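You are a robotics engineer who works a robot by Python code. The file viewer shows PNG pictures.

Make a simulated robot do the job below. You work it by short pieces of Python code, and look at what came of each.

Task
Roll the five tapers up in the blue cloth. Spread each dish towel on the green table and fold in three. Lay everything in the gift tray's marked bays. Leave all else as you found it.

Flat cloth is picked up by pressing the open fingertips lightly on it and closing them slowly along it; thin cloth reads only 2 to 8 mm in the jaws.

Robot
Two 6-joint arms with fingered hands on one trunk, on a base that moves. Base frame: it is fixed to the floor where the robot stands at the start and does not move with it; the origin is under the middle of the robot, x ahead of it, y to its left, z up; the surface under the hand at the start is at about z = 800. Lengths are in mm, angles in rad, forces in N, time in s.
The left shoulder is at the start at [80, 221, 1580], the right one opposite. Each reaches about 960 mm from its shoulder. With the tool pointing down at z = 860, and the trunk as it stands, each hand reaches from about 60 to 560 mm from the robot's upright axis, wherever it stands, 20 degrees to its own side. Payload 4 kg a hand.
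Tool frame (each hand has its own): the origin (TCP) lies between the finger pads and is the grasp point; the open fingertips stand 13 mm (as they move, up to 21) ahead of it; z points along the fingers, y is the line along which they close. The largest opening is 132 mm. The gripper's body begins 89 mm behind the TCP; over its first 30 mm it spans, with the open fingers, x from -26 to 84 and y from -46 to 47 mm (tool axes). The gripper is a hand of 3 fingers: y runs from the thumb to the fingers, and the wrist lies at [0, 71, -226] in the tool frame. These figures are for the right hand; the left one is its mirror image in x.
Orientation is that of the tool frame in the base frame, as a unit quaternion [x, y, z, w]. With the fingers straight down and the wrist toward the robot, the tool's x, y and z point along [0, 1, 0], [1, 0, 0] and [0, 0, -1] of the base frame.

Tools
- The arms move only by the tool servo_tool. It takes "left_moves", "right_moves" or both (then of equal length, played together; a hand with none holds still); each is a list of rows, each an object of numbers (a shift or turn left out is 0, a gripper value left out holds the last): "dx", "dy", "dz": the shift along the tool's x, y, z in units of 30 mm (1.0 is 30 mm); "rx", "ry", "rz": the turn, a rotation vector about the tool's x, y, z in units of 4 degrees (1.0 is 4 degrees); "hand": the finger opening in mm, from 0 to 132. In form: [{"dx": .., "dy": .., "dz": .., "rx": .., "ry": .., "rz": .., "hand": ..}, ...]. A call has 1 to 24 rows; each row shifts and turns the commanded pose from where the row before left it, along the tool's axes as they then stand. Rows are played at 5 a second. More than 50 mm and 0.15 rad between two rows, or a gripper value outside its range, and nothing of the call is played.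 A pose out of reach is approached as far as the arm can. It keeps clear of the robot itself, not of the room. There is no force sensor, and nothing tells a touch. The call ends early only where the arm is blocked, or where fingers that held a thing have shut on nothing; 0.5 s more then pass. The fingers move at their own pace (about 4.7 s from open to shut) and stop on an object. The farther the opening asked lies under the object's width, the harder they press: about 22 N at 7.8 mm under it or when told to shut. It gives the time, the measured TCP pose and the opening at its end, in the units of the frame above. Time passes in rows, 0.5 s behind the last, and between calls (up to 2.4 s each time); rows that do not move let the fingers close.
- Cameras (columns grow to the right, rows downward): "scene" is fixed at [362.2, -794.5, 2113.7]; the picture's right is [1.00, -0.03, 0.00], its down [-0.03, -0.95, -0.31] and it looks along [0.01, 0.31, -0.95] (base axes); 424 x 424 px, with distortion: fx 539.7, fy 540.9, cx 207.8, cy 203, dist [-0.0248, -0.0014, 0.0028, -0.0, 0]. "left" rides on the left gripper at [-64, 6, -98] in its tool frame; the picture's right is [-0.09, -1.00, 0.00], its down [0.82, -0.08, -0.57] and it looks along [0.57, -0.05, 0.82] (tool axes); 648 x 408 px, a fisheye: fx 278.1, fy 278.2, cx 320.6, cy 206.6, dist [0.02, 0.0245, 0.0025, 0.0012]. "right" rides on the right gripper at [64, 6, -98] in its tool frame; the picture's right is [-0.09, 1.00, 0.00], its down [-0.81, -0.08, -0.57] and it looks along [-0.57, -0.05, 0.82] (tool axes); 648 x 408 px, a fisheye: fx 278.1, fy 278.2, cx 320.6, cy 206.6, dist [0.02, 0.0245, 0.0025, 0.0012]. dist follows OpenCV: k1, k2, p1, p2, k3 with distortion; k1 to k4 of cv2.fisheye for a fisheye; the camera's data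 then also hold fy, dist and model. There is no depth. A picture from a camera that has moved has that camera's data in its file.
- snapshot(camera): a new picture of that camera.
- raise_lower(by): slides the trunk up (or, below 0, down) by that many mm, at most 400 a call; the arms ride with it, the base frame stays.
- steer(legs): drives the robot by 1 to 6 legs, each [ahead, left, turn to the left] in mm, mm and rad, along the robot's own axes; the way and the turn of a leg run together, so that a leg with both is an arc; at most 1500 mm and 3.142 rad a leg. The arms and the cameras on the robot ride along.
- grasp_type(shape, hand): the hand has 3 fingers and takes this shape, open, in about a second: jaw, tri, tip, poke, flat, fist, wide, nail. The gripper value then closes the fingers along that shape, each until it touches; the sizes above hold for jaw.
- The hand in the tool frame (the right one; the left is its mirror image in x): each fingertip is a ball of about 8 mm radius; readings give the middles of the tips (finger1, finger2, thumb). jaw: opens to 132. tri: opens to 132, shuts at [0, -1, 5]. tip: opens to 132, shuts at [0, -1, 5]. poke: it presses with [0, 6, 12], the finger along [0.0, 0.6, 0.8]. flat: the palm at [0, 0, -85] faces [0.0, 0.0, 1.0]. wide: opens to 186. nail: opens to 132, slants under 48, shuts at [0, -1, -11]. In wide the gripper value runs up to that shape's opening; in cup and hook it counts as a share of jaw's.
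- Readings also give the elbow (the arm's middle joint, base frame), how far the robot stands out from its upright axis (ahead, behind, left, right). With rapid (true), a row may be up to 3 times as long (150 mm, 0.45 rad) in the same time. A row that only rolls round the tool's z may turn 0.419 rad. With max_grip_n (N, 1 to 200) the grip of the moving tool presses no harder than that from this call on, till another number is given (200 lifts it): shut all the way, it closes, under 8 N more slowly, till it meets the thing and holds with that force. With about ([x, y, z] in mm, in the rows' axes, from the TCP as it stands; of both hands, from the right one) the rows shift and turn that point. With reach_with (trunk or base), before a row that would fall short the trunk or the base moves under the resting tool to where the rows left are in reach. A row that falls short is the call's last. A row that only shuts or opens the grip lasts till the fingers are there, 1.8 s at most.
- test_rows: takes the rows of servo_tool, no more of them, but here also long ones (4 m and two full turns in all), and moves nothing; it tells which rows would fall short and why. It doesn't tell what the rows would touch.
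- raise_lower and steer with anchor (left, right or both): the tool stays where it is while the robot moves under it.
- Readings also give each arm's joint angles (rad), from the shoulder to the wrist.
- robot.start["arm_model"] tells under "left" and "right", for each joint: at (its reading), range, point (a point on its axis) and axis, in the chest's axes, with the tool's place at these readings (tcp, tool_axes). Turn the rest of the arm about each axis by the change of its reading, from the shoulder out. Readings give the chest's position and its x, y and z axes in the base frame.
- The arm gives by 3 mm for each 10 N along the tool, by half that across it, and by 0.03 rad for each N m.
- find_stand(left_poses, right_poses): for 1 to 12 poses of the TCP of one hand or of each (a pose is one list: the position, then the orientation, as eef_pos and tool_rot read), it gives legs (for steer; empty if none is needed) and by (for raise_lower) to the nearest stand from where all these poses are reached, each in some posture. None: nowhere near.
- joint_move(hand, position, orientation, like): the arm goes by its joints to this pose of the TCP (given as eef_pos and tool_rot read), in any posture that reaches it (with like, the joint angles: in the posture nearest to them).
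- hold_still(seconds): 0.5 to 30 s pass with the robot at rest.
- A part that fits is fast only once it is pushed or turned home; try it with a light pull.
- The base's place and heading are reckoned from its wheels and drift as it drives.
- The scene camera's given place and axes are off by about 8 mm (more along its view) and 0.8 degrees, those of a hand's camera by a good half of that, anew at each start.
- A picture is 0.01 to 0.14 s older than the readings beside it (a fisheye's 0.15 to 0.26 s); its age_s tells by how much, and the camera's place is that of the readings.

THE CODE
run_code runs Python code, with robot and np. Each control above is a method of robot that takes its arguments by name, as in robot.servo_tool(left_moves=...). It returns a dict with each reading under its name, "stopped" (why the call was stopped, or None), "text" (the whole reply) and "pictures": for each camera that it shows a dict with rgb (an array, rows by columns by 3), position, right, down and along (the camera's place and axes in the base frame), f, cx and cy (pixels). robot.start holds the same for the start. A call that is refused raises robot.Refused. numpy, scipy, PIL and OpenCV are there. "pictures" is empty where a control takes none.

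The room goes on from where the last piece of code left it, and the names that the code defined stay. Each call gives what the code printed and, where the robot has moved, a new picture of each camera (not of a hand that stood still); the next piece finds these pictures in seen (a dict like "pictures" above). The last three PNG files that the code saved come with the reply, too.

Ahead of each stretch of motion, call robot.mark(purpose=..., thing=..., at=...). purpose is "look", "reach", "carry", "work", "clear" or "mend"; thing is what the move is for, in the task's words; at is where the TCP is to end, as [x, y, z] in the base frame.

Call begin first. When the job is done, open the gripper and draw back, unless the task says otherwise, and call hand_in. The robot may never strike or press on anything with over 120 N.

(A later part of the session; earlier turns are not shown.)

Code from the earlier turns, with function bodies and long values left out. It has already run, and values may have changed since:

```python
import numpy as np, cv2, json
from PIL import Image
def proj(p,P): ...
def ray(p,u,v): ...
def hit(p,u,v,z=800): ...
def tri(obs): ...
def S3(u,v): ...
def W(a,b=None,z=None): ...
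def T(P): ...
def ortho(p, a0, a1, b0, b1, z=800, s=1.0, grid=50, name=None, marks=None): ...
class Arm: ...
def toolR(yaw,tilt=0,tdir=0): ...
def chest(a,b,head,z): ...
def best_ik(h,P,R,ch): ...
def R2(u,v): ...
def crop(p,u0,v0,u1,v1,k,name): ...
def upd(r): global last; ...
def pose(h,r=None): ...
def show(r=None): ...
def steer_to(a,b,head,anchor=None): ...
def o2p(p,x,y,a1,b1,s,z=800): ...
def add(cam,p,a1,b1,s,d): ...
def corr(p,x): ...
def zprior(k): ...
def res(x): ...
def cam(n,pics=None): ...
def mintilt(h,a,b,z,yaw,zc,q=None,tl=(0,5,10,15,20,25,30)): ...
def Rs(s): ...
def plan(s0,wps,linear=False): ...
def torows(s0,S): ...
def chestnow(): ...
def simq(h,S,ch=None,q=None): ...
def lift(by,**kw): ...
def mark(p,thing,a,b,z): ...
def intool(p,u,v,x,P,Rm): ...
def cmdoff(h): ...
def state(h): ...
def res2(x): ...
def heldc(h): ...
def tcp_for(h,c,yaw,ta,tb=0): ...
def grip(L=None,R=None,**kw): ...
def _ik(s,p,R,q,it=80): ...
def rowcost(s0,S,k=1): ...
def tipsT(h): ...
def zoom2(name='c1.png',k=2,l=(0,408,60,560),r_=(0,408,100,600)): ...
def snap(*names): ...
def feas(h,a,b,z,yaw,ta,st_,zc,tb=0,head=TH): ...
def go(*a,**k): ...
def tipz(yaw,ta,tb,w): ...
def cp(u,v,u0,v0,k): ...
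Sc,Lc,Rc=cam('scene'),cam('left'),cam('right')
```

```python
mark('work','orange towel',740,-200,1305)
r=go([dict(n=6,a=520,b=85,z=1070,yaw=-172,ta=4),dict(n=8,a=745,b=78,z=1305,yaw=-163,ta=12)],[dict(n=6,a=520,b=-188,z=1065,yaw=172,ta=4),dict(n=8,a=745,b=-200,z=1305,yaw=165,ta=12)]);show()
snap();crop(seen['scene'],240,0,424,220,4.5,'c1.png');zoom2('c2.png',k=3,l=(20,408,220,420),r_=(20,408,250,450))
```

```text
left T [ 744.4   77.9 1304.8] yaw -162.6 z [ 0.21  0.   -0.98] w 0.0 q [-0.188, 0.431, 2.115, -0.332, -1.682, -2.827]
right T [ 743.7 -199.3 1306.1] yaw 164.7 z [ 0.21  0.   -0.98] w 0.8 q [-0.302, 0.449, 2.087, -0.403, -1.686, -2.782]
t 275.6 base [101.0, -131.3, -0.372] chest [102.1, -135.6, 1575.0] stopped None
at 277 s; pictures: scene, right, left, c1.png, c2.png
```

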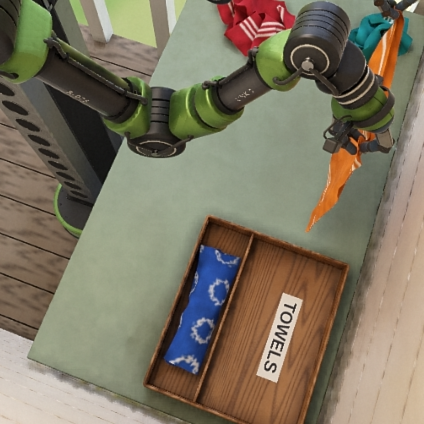

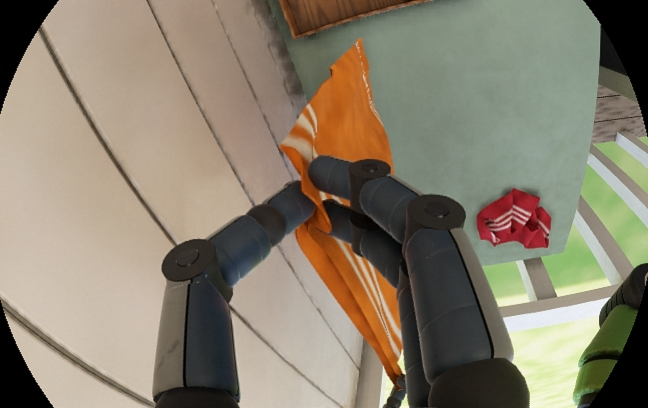

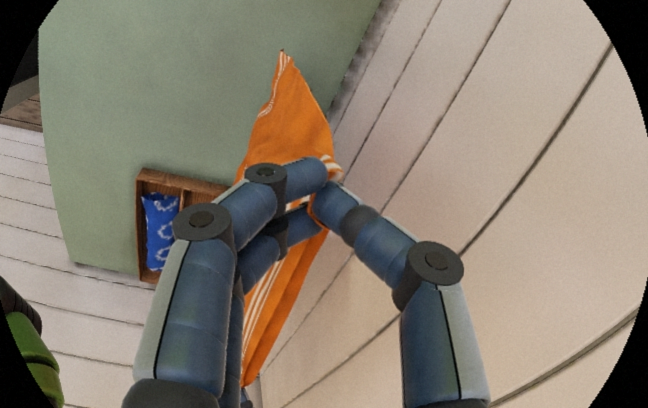

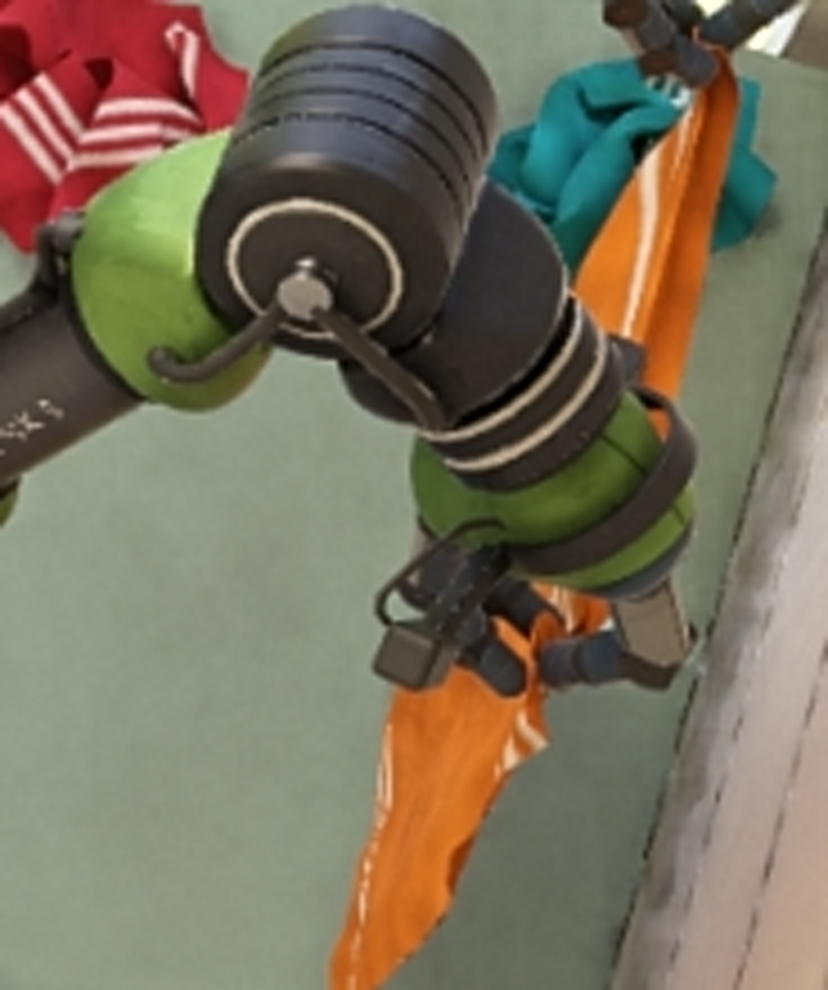

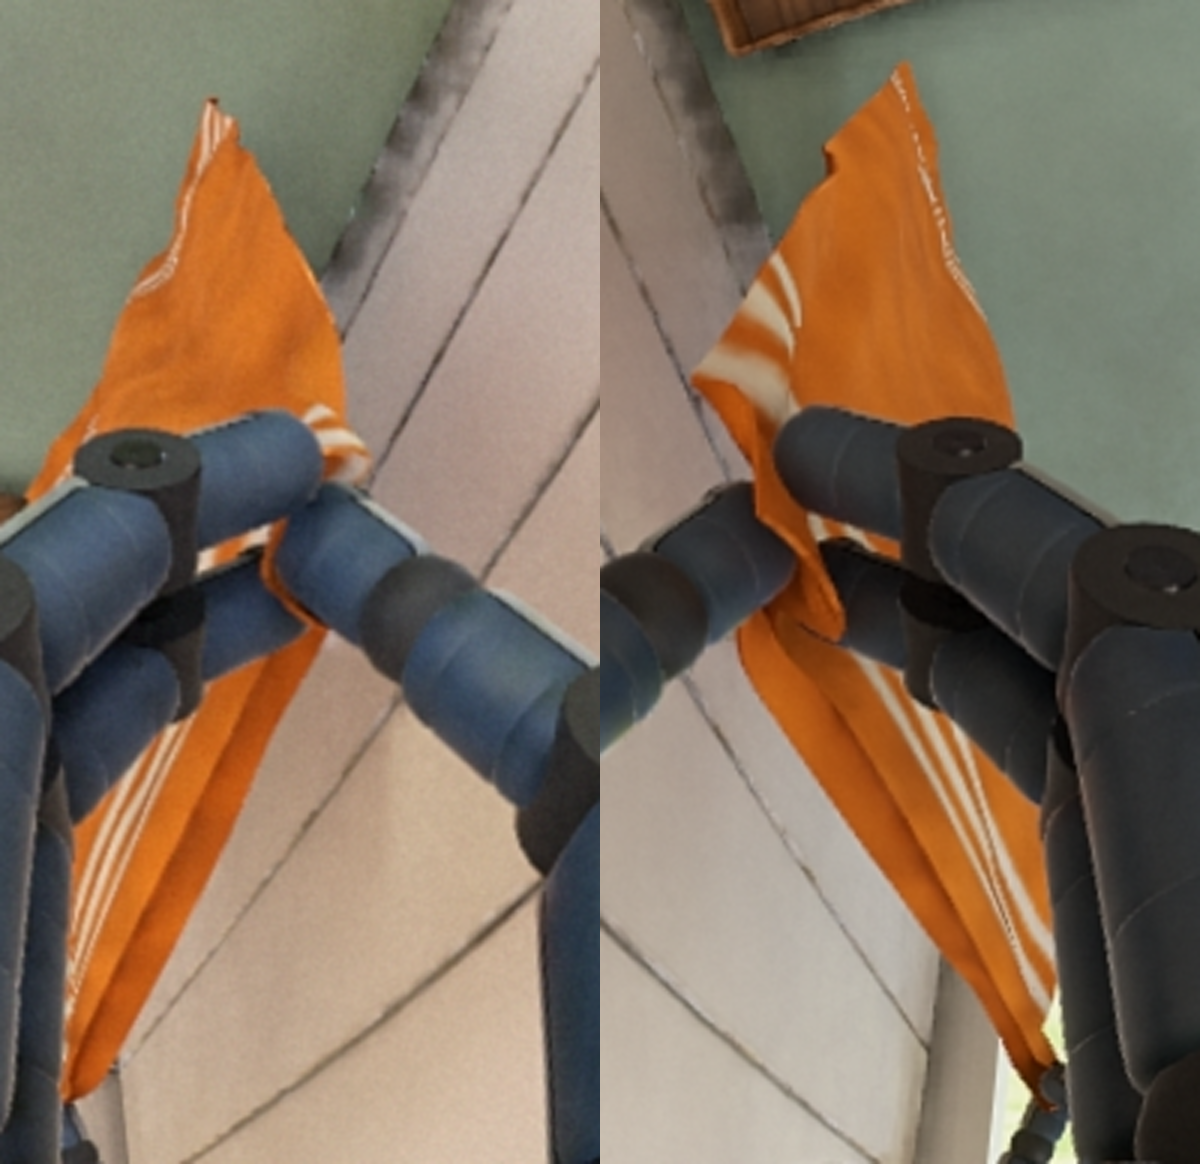

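```python
mark('work','orange towel',362,-194,820)
r=go([dict(n=4,a=822,b=93,z=1285,yaw=-161,ta=14),dict(n=8,a=620,b=94,z=1075,yaw=-166,ta=4),dict(n=7,a=410,z=866,yaw=-176,ta=0),dict(n=4,a=362,z=820,yaw=-180)],
     [dict(n=4,a=822,b=-193,z=1285,yaw=164,ta=14),dict(n=8,a=620,b=-194,z=1075,yaw=168,ta=4),dict(n=7,a=410,z=866,yaw=176,ta=0),dict(n=4,a=362,z=820,yaw=180)]);show()
snap();ortho(cam('scene'),280,900,-300,200,z=803,s=1.8,name='o_s.png');
```

```text
left T [361.5  95.5 820.3] yaw -179.9 z [ 0. -0. -1.] w 0.0 q [-0.483, -0.646, 1.682, -0.679, -0.492, -2.143]
right T [ 360.  -193.1  822.1] yaw 179.8 z [-0.  0. -1.] w 0.5 q [-1.038, -0.531, 1.644, -0.796, -0.892, -1.648]
t 284.0 base [101.0, -131.3, -0.372] chest [98.4, -134.3, 1575.0] stopped None
at 284 s; pictures: scene, right, left, o_s.png
```

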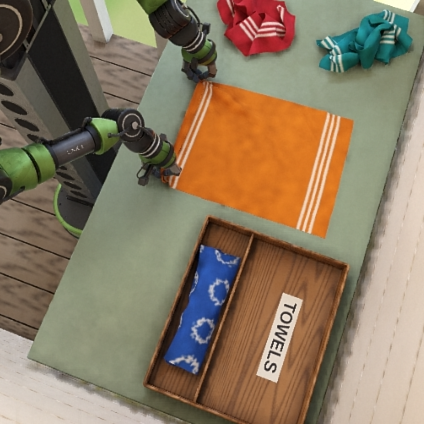

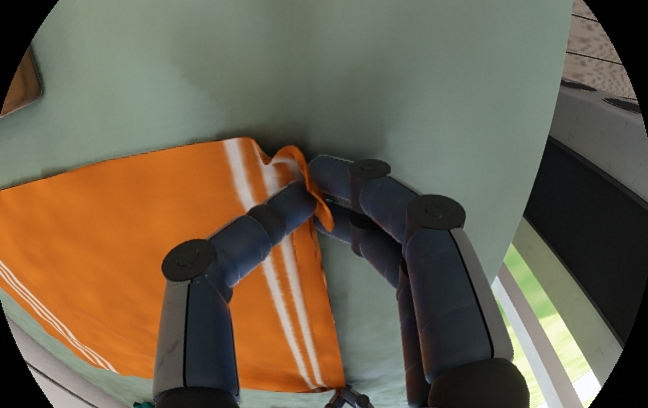

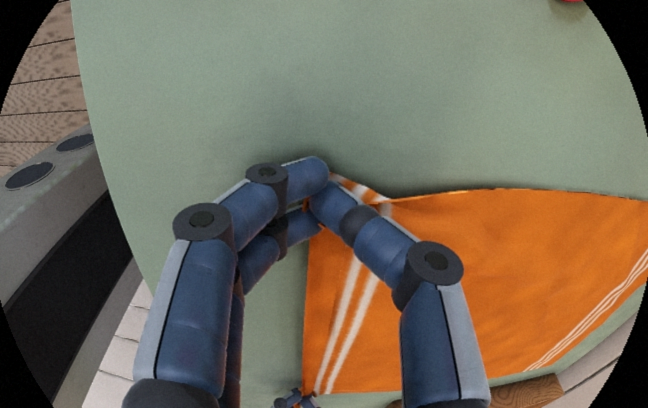

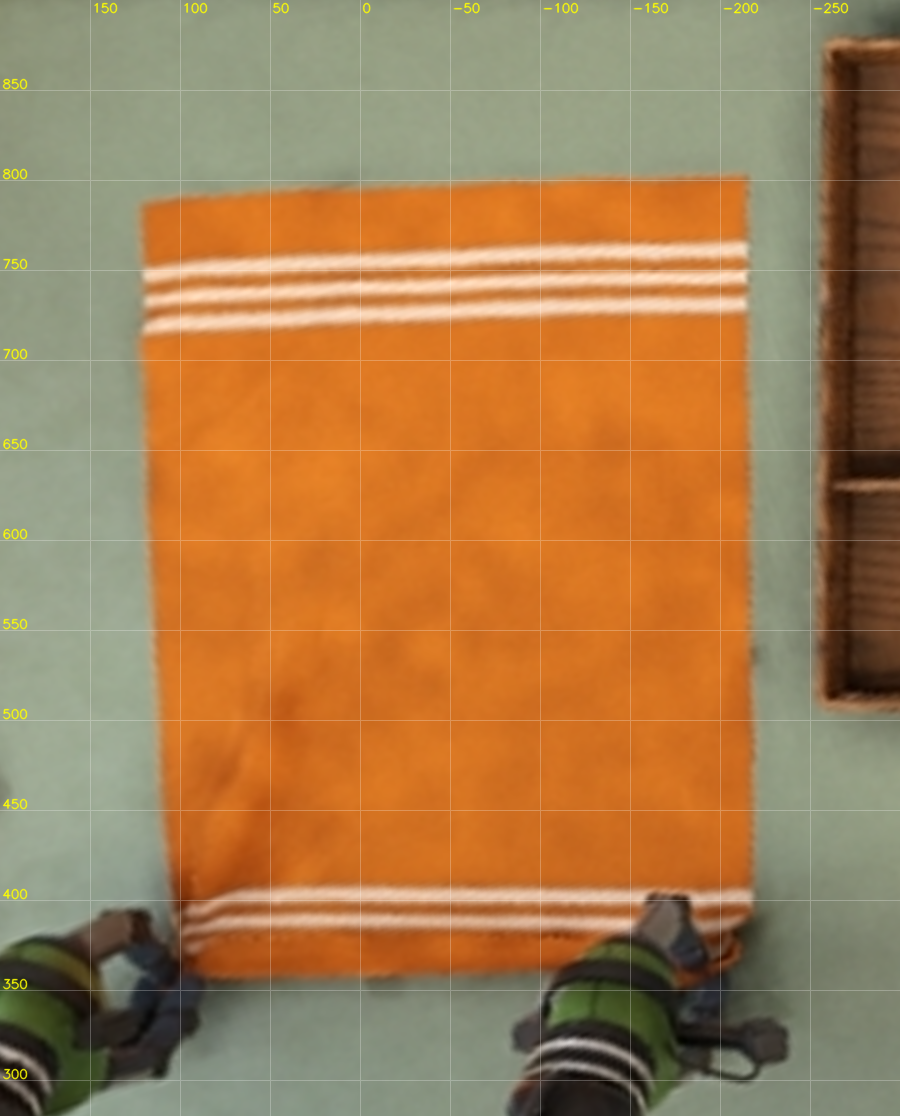

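```python
mark('clear','orange towel',345,-196,870)
r=go([dict(n=1,z=817),dict(n=4,a=350,b=100,h=24),dict(n=3,a=345,z=872)],[dict(n=1,z=818),dict(n=4,a=348,b=-197,h=24),dict(n=3,a=343,z=872)])
for zc in(1440,1400,1370):print(zc,feas('left',772,108,815,-135,0,(140,-86),zc),feas('right',788,-203,815,135,0,(140,-86),zc),feas('right',500,-203,815,100,0,(140,-86),zc),feas('right',650,-203,960,120,0,(140,-86),zc),feas('right',350,-203,815,180,0,(140,-86),zc))
mark('reach','orange towel',786,-201,845)
Lw=[dict(n=12,a=772,b=106,z=1025,yaw=-135)];Rw=[dict(n=12,a=786,b=-201,z=1025,yaw=135)]
r=go(Lw,Rw);r=lift(-180);show()
snap();ortho(cam('scene'),280,900,-300,200,z=803,s=1.8,name='o_s.png')
a=ortho(cam('left'),700,860,20,180,z=802,s=4,marks=tipsT('left'));b=ortho(cam('right'),700,860,-280,-120,z=802,s=4,marks=tipsT('right'))
Image.fromarray(np.hstack([a,b])).save('o_r.png')
```

```text
1440 [-0.16  0.36  1.14 -0.61 -1.12 -2.04] [-0.29  0.47  0.96 -0.66 -1.15 -1.88] [-0.58 -0.17  1.78 -0.66 -1.86 -1.28] [-0.39  0.16  1.84 -0.72 -1.82 -1.95] [-1.06 -0.71  2.12 -0.67 -1.13 -1.87]
1400 [-0.16  0.34  1.28 -0.59 -1.23 -2.11] [-0.29  0.44  1.12 -0.63 -1.26 -1.97] [-0.57 -0.17  1.9  -0.69 -1.95 -1.36] [-0.39  0.2   1.91 -0.74 -1.9  -2.03] [-1.06 -0.73  2.25 -0.64 -1.21 -1.94]
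1370 [-0.16  0.34  1.37 -0.57 -1.3  -2.16] [-0.29  0.44  1.22 -0.62 -1.33 -2.02] None [-0.39  0.24  1.96 -0.76 -1.96 -2.09] [-1.06 -0.74  2.34 -0.62 -1.27 -1.99]
left T [772.1 103.9 844.9] yaw -135.0 z [-0.  0. -1.] w 25.5 q [-0.161, 0.346, 1.386, -0.567, -1.318, -2.173]
right T [ 786.  -199.9  843.4] yaw 135.4 z [-0.01  0.   -1.  ] w 24.2 q [-0.295, 0.433, 1.248, -0.616, -1.354, -2.03]
t 293.6 base [101.0, -131.3, -0.372] chest [101.9, -135.4, 1395.1] stopped None
at 294 s; pictures: scene, right, left, o_s.png, o_r.png
```

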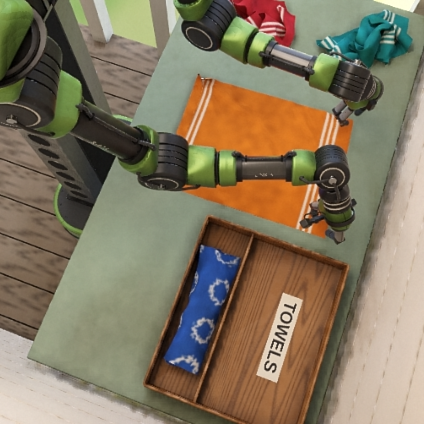

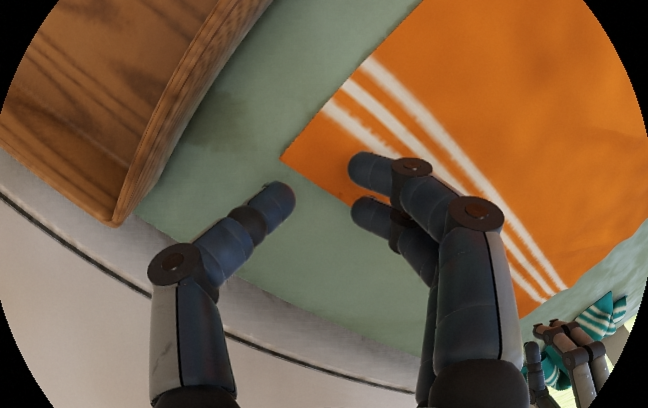

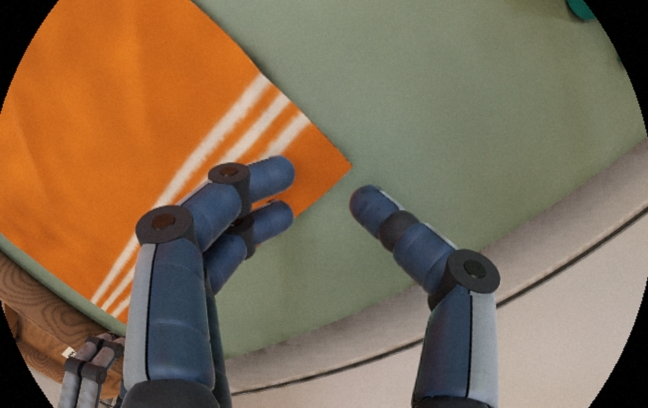

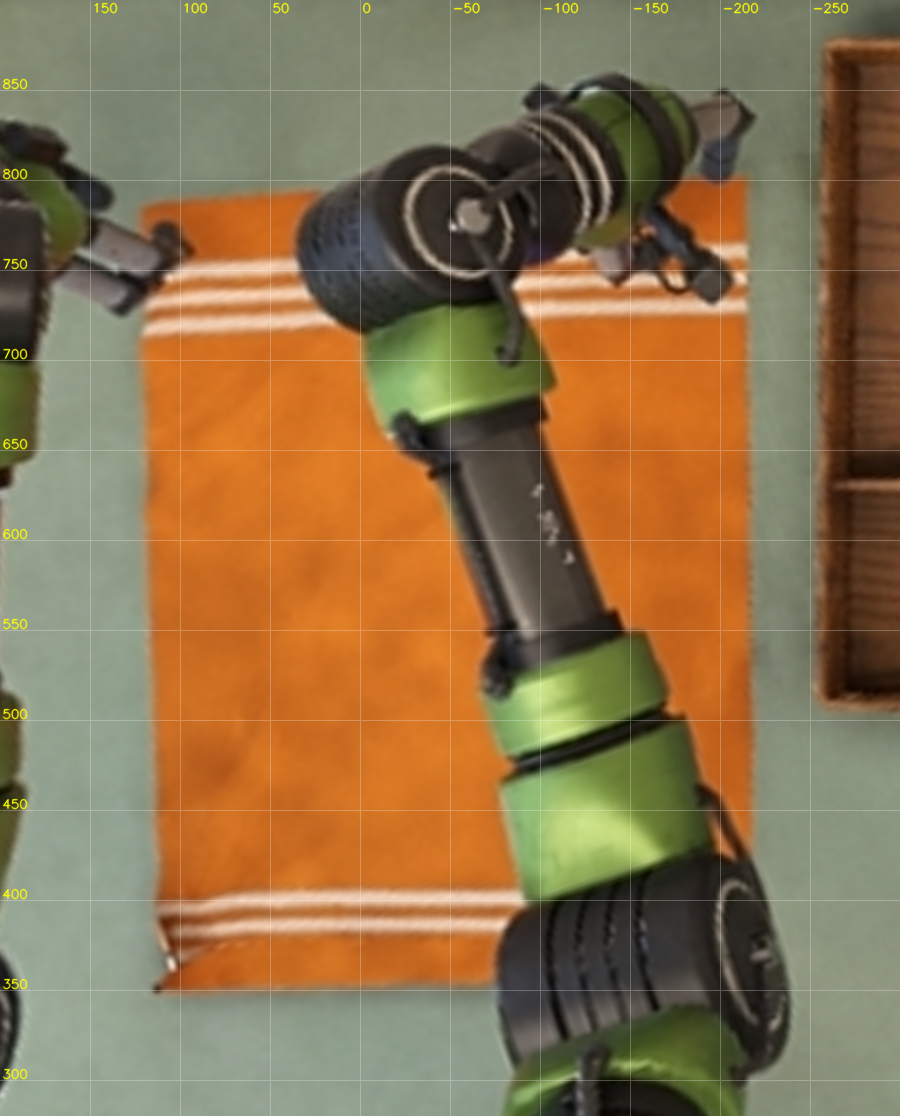

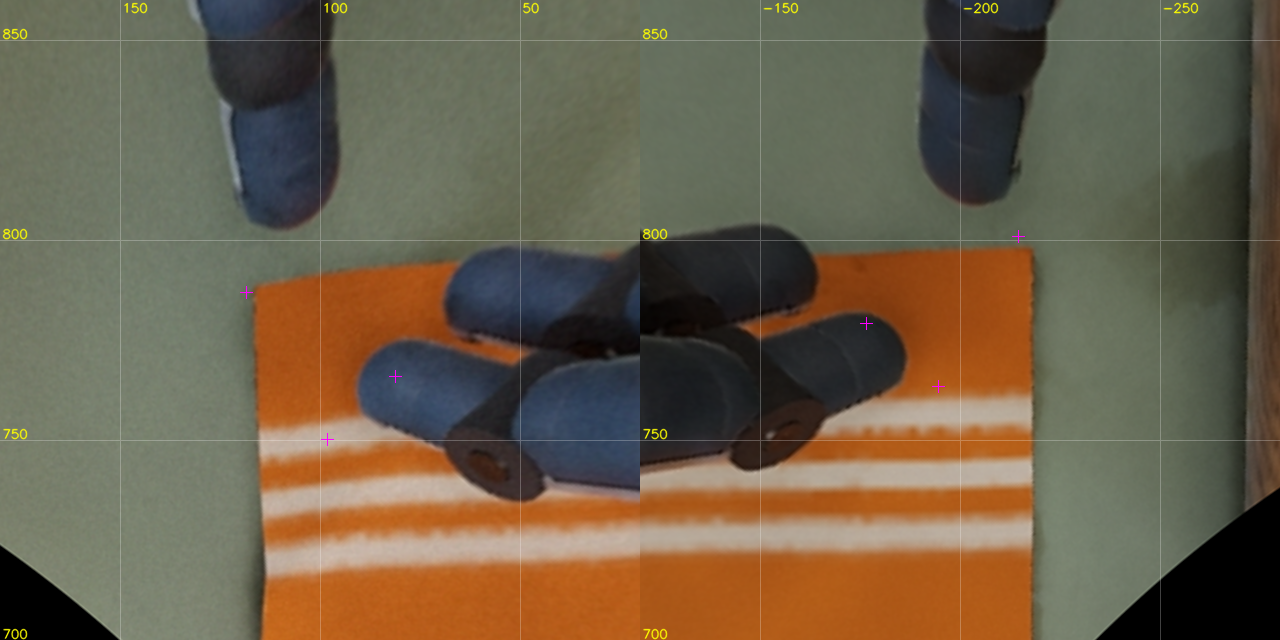

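```python
mark('reach','orange towel',780,-200,813.3)
r=go([dict(n=4,a=770,b=99,z=813.2)],[dict(n=4,a=780,b=-200,z=813.2)]);print(cmdoff('left'),cmdoff('right'))
mark('work','orange towel',760,-195,850)
r=go([dict(n=4,a=764,b=93,h=0),dict(n=2)],[dict(n=4,a=774,b=-194,h=0),dict(n=2)],linear=True,max_grip_n=25)
r=go([dict(n=4,a=755,b=93,z=852)],[dict(n=4,a=765,b=-195,z=852)]);show()
```

```text
[-0.4563684   0.50436804 -1.96218491] [-0.06262392  0.06245962 -2.34795741]
left T [754.7  91.6 850.1] yaw -135.1 z [-0.  0. -1.] w 0.0 q [-0.192, 0.302, 1.463, -0.574, -1.361, -2.166]
right T [ 765.1 -194.3  850.1] yaw 135.4 z [-0.01  0.   -1.  ] w 0.0 q [-0.318, 0.379, 1.351, -0.618, -1.405, -2.04]
t 298.8 base [101.0, -131.3, -0.372] chest [101.9, -135.5, 1395.1] stopped None
at 299 s; pictures: scene, right, left
```

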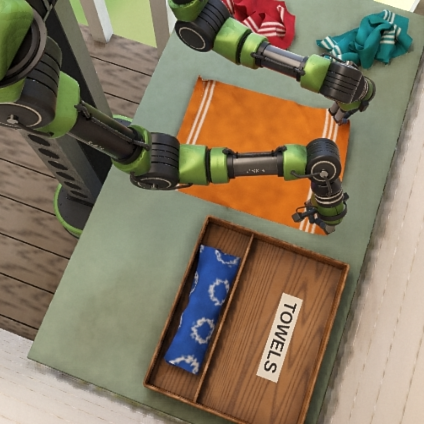

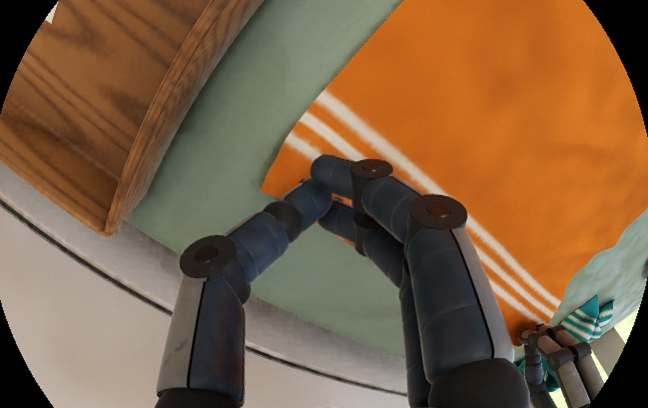

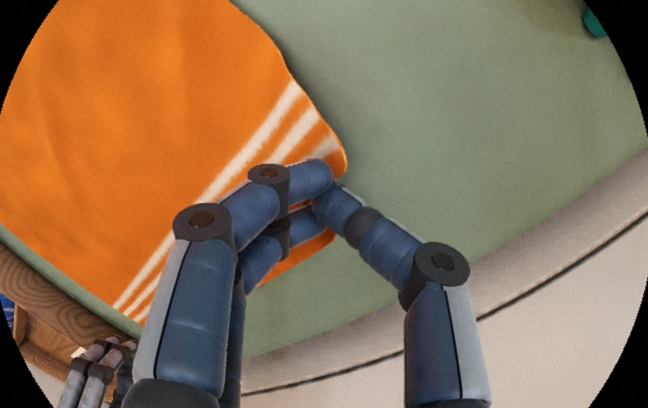

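```python
c=T(hit(cam('right'),261,189,z=802));print(c.round(1))
def lean(yaw,deg): return dict(ta=deg*np.cos(np.radians(yaw)),tb=deg*np.sin(np.radians(yaw)))
u=np.array([-.707,.707]);p=c[:2]+u*31
mark('mend','orange towel',p[0],p[1],813)
r=go(R=[dict(n=4,a=p[0],b=p[1],z=828,h=28,**lean(135,3.5)),dict(n=3,z=812.8)]);print(cmdoff('right'),r['right_fingertips'],tipsT('right').round(1))
r=grip(R=0);print(tipsT('right').round(1))
r=go(R=[dict(n=4,a=762,b=-195,z=850,ta=0,tb=0)]);show()
```

```text
[ 804.8 -207.7  802. ]
[-1.60682659  0.50216674 -3.7710033 ] [[11.9, 21.9, 4.8], [-12.2, 21.7, 4.3], [0.7, -21.7, 3.8]] [[ 759.7 -178.2  812. ]
 [ 776.8 -161.3  812.5]
 [ 798.4 -201.1  810.8]]
[[ 774.9 -191.6  809.7]
 [ 790.6 -174.1  810.1]
 [ 784.7 -184.6  812.2]]
left T [754.9  91.3 850. ] yaw -135.1 z [-0.  0. -1.] w 0.0 q [-0.192, 0.304, 1.461, -0.574, -1.361, -2.166]
right T [ 762.7 -194.5  849.4] yaw 135.1 z [-0.01 -0.   -1.  ] w 0.0 q [-0.319, 0.374, 1.358, -0.623, -1.41, -2.035]
t 306.1 base [101.0, -131.3, -0.372] chest [102.0, -135.6, 1395.1] stopped None
at 306 s; pictures: scene
```

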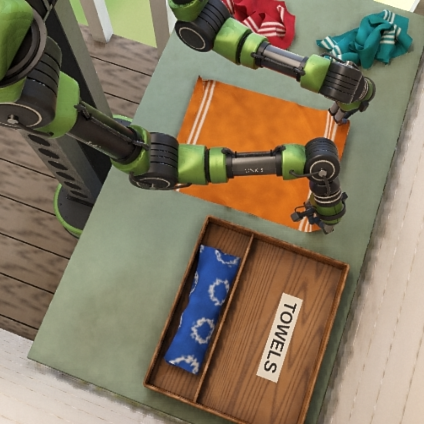

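```python
snap('right','left','scene')
show()
from PIL import Image
Image.fromarray(seen['right']['rgb']).resize((1296,816)).save('r.png')
Image.fromarray(seen['left']['rgb']).resize((1296,816)).save('l.png')
Image.fromarray(seen['scene']['rgb']).resize((1060,1060)).save('s.png')
```

```text
left T [754.9  91.3 850. ] yaw -135.1 z [-0.  0. -1.] w 0.0 q [-0.192, 0.304, 1.461, -0.574, -1.361, -2.166]
right T [ 762.7 -194.5  849.4] yaw 135.1 z [-0.01 -0.   -1.  ] w 0.0 q [-0.319, 0.374, 1.358, -0.623, -1.41, -2.035]
t 306.1 base [101.0, -131.3, -0.372] chest [102.0, -135.6, 1395.1] stopped None
at 306 s; pictures: r.png, l.png, s.png
```

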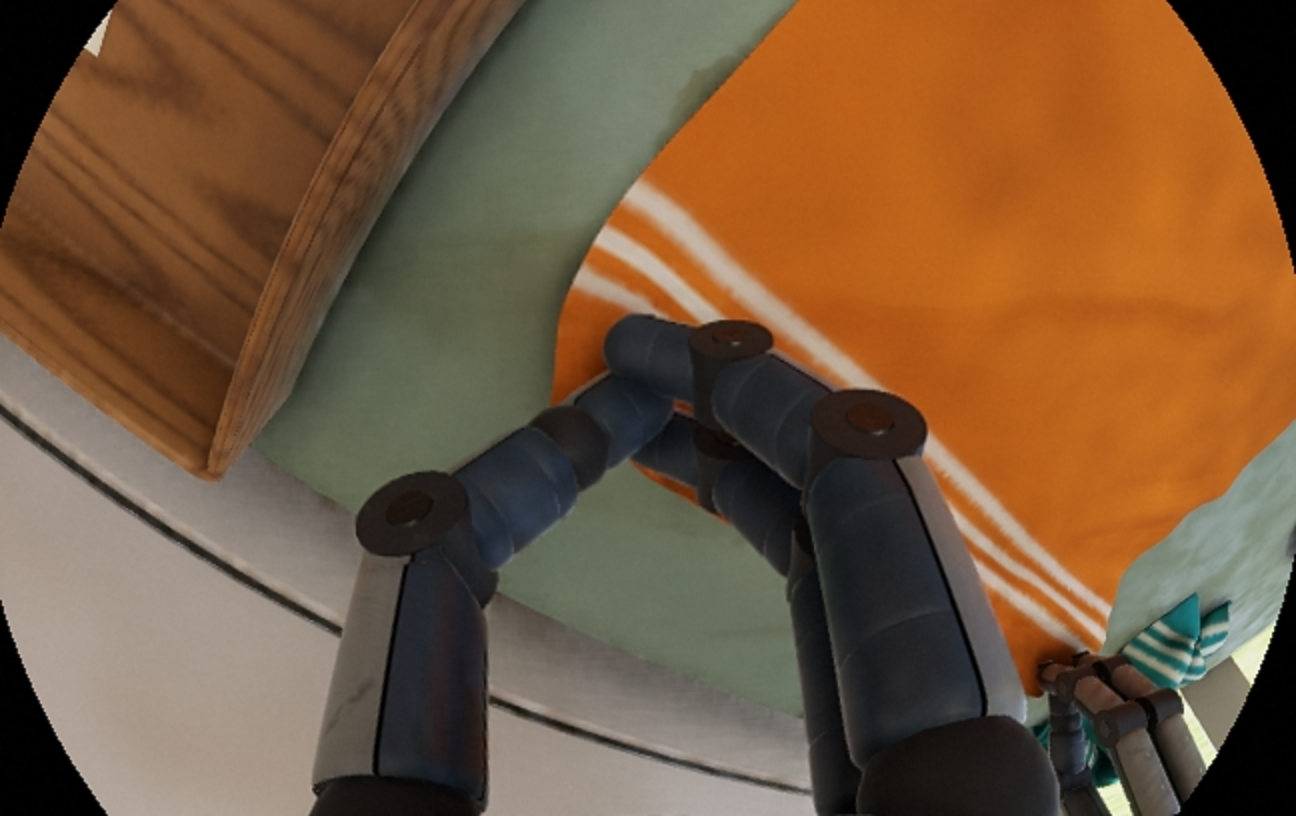

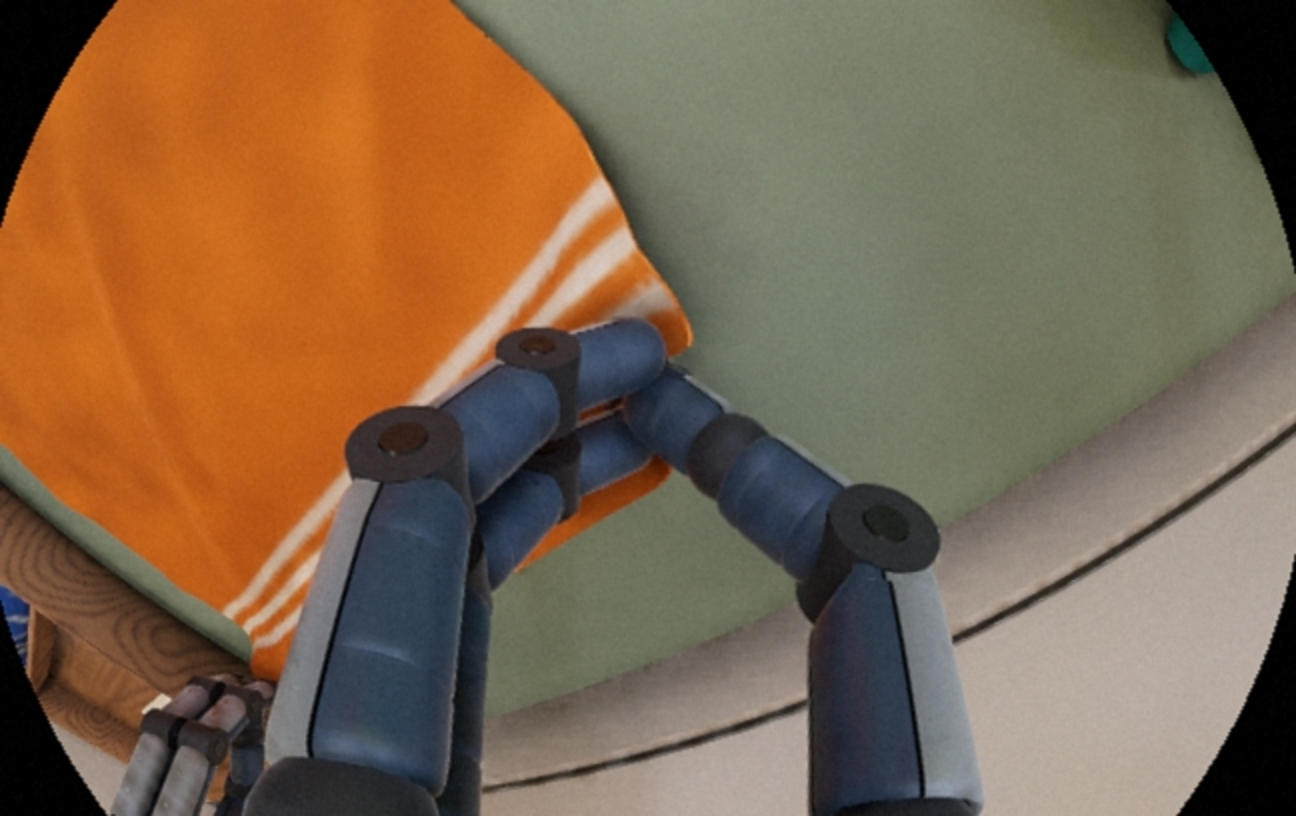

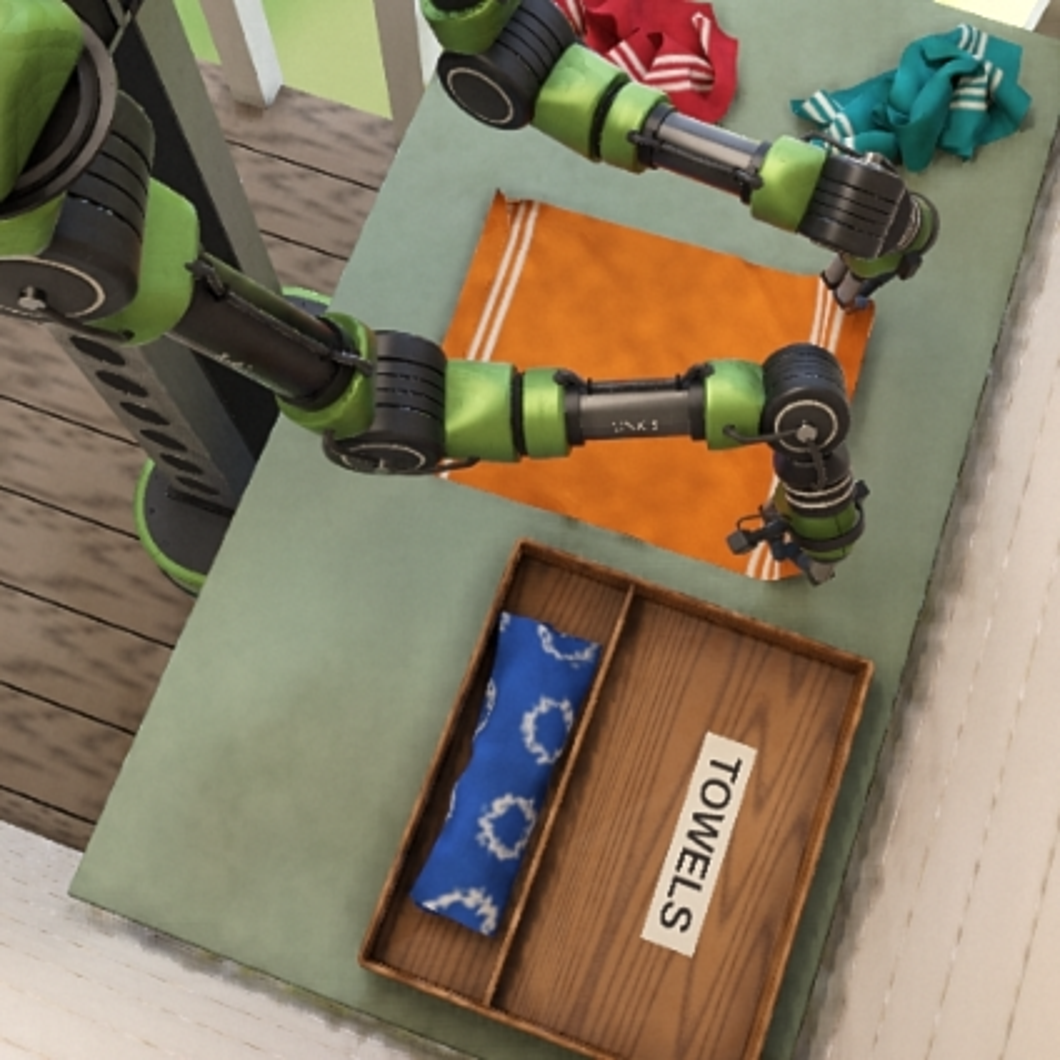

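```python
mark('work','orange dish towel: fold the far third over',510,-50,826)
Lw=[dict(n=2,a=730,b=92,z=895),dict(n=2,a=685,b=92,z=920),dict(n=2,a=635,b=92,z=925),dict(n=2,a=585,b=92,z=910,yaw=-128),dict(n=2,a=540,b=92,z=875,yaw=-120),dict(n=3,a=507,b=92,z=830,yaw=-115)]
Rw=[dict(n=2,a=736,b=-194,z=895),dict(n=2,a=690,b=-194,z=920),dict(n=2,a=640,b=-194,z=925),dict(n=2,a=590,b=-194,z=910,yaw=128),dict(n=2,a=545,b=-194,z=875,yaw=120),dict(n=3,a=512,b=-194,z=830,yaw=115)]
go(L=Lw,R=Rw)
show()
snap('right','left','scene')
Image.fromarray(seen['right']['rgb']).resize((1296,816)).save('r.png')
Image.fromarray(seen['left']['rgb']).resize((1296,816)).save('l.png')
ortho(cam('scene'),280,880,-300,200,z=803,s=2,name='s.png')
```

```text
left T [507.4  92.1 828.9] yaw -115.1 z [-0.  0. -1.] w 0.0 q [-0.393, -0.274, 2.046, -0.705, -1.695, -1.74]
right T [ 512.2 -194.1  829.3] yaw 115.3 z [-0.   -0.01 -1.  ] w 0.0 q [-0.602, -0.171, 1.957, -0.723, -1.843, -1.588]
t 309.3 base [101.0, -131.3, -0.372] chest [99.7, -134.7, 1395.1] stopped None
at 309 s; pictures: scene, right, left, r.png, l.png, s.png
```

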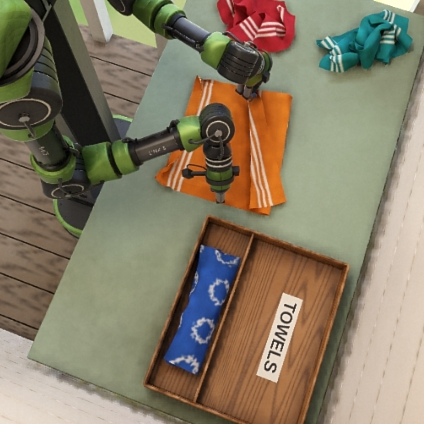

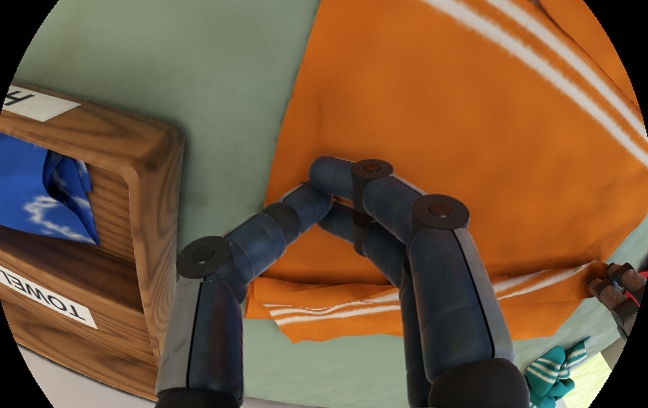

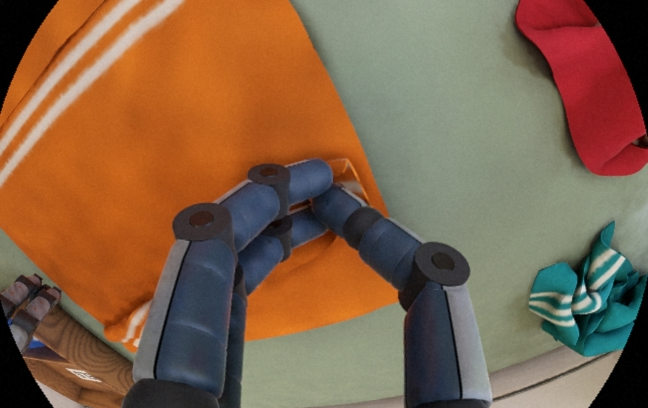

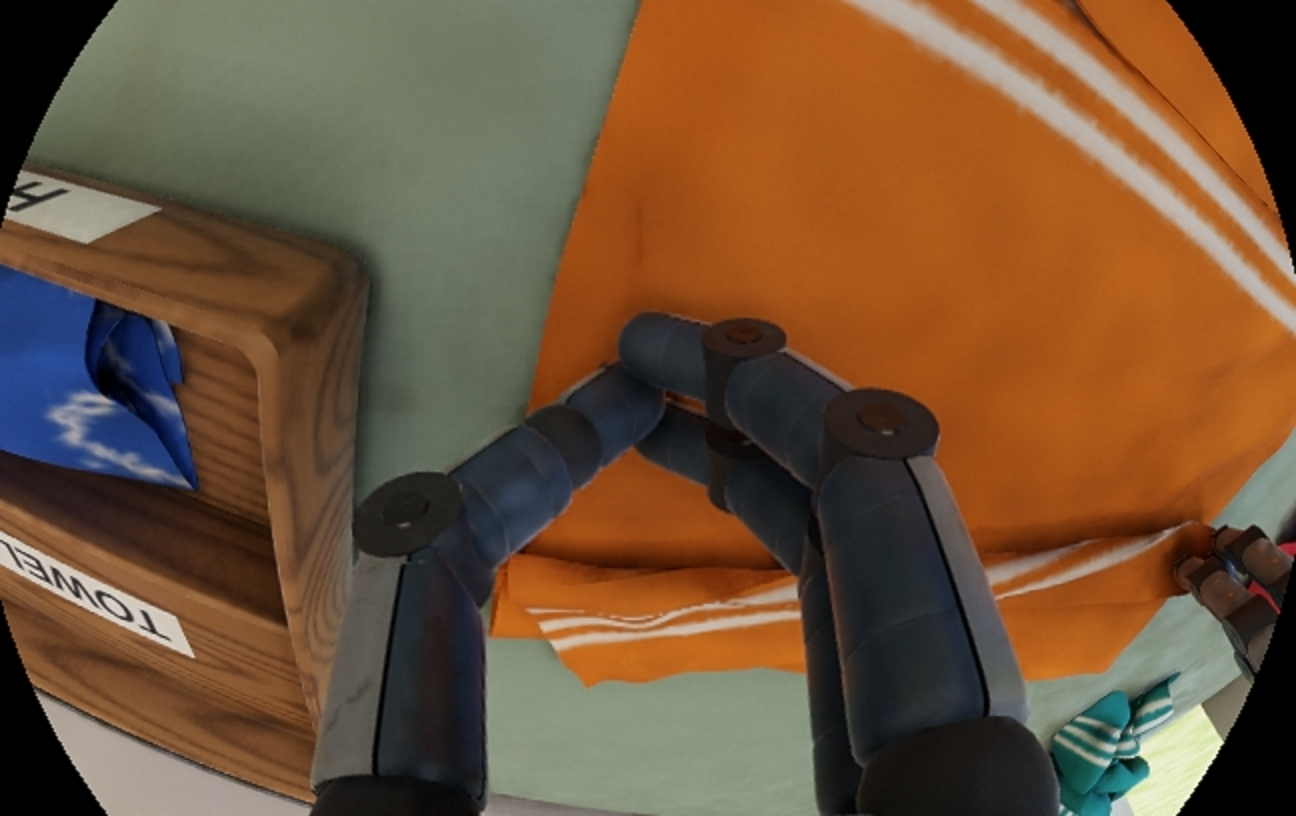

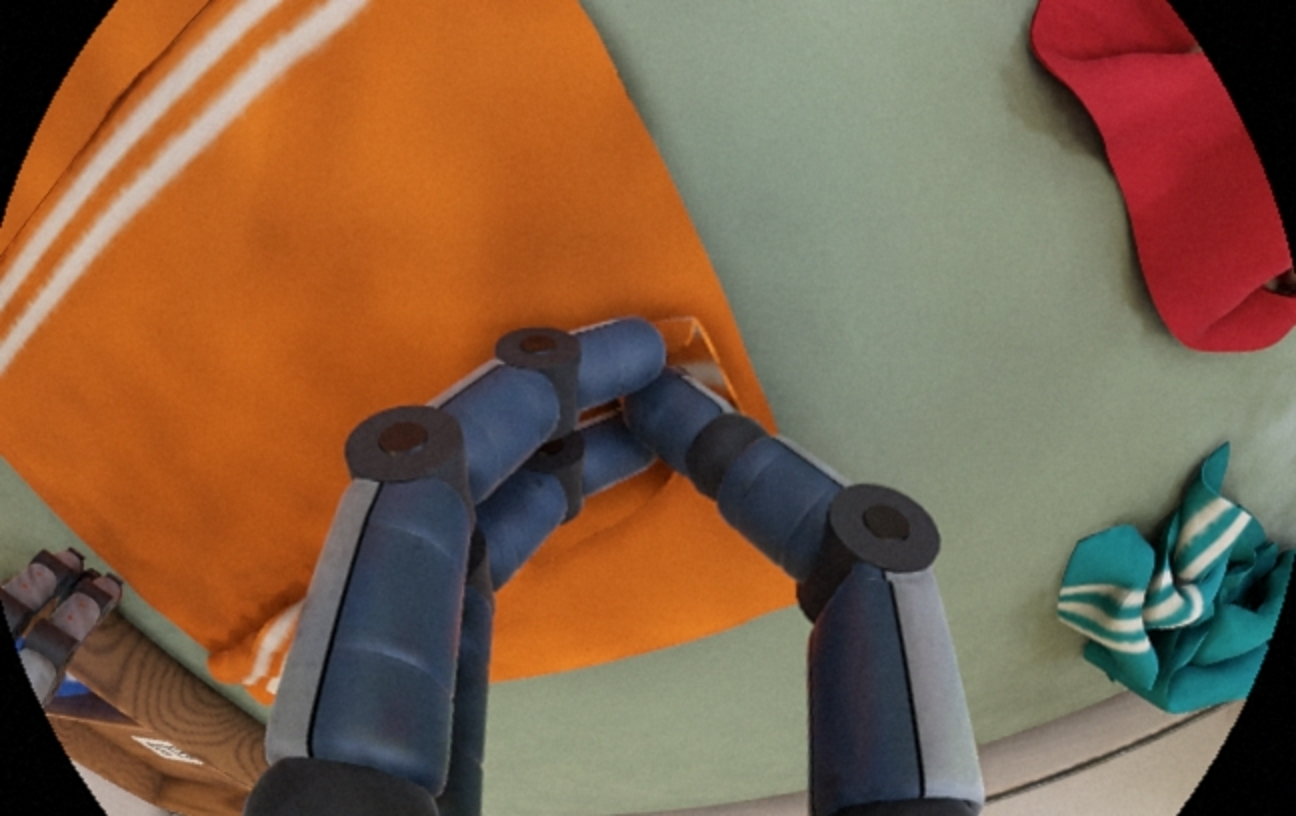

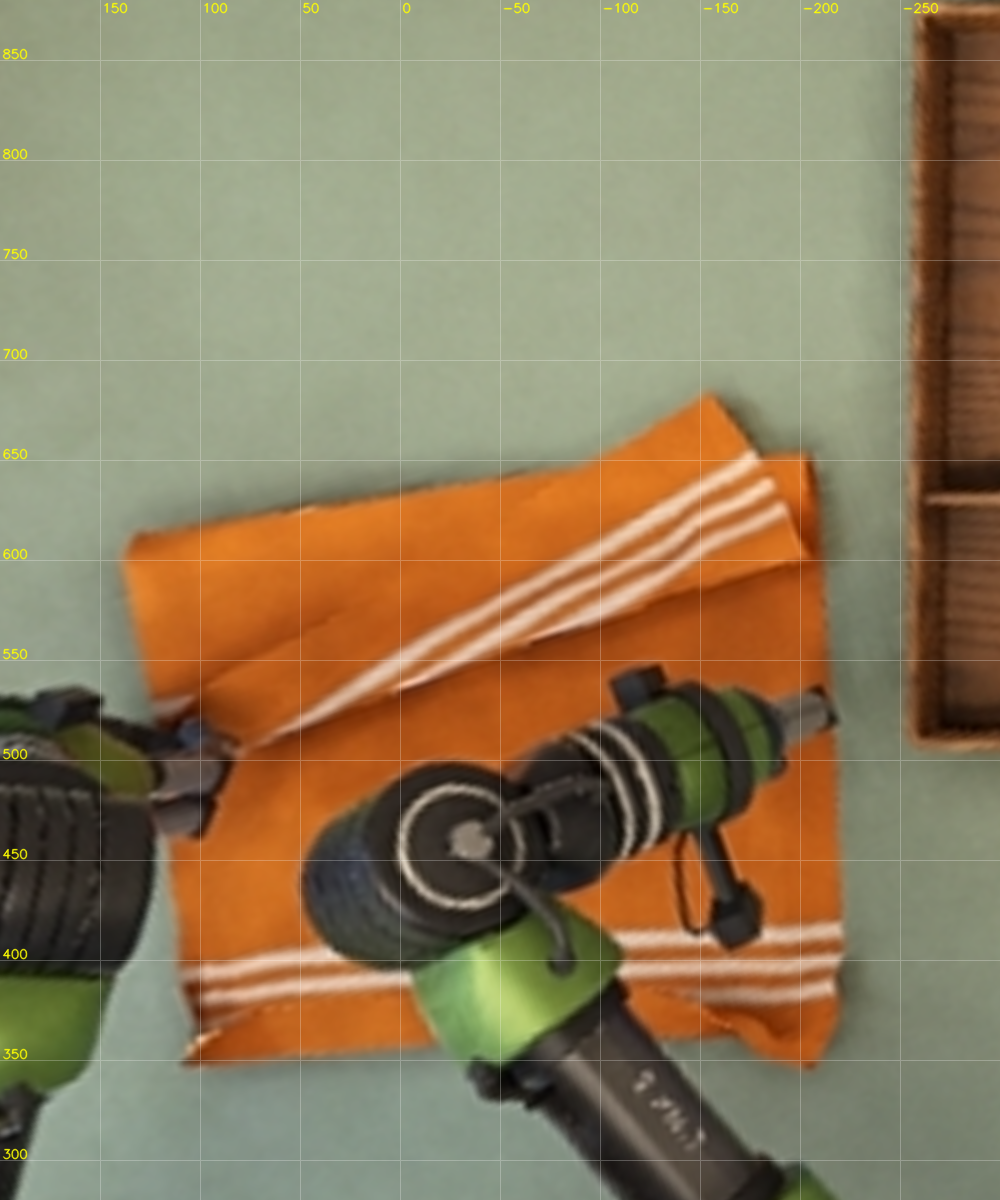

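```python
print(tipsT('left'));print(tipsT('right'))
ortho(cam('right'),560,760,-260,-20,z=806,s=4,name='r.png')
ortho(cam('scene'),560,760,-260,-20,z=806,s=4,name='s.png')
```

```text
[[494.18141429  92.08894838 824.25222756]
 [516.56726304  84.4883821  823.64793631]
 [509.11732981  95.92137677 825.4015405 ]]
[[ 499.5377468  -196.31181816  825.03809203]
 [ 521.73850923 -185.72686844  823.73617548]
 [ 514.03617766 -198.19748213  826.51788049]]
at 309 s; pictures: r.png, s.png
```

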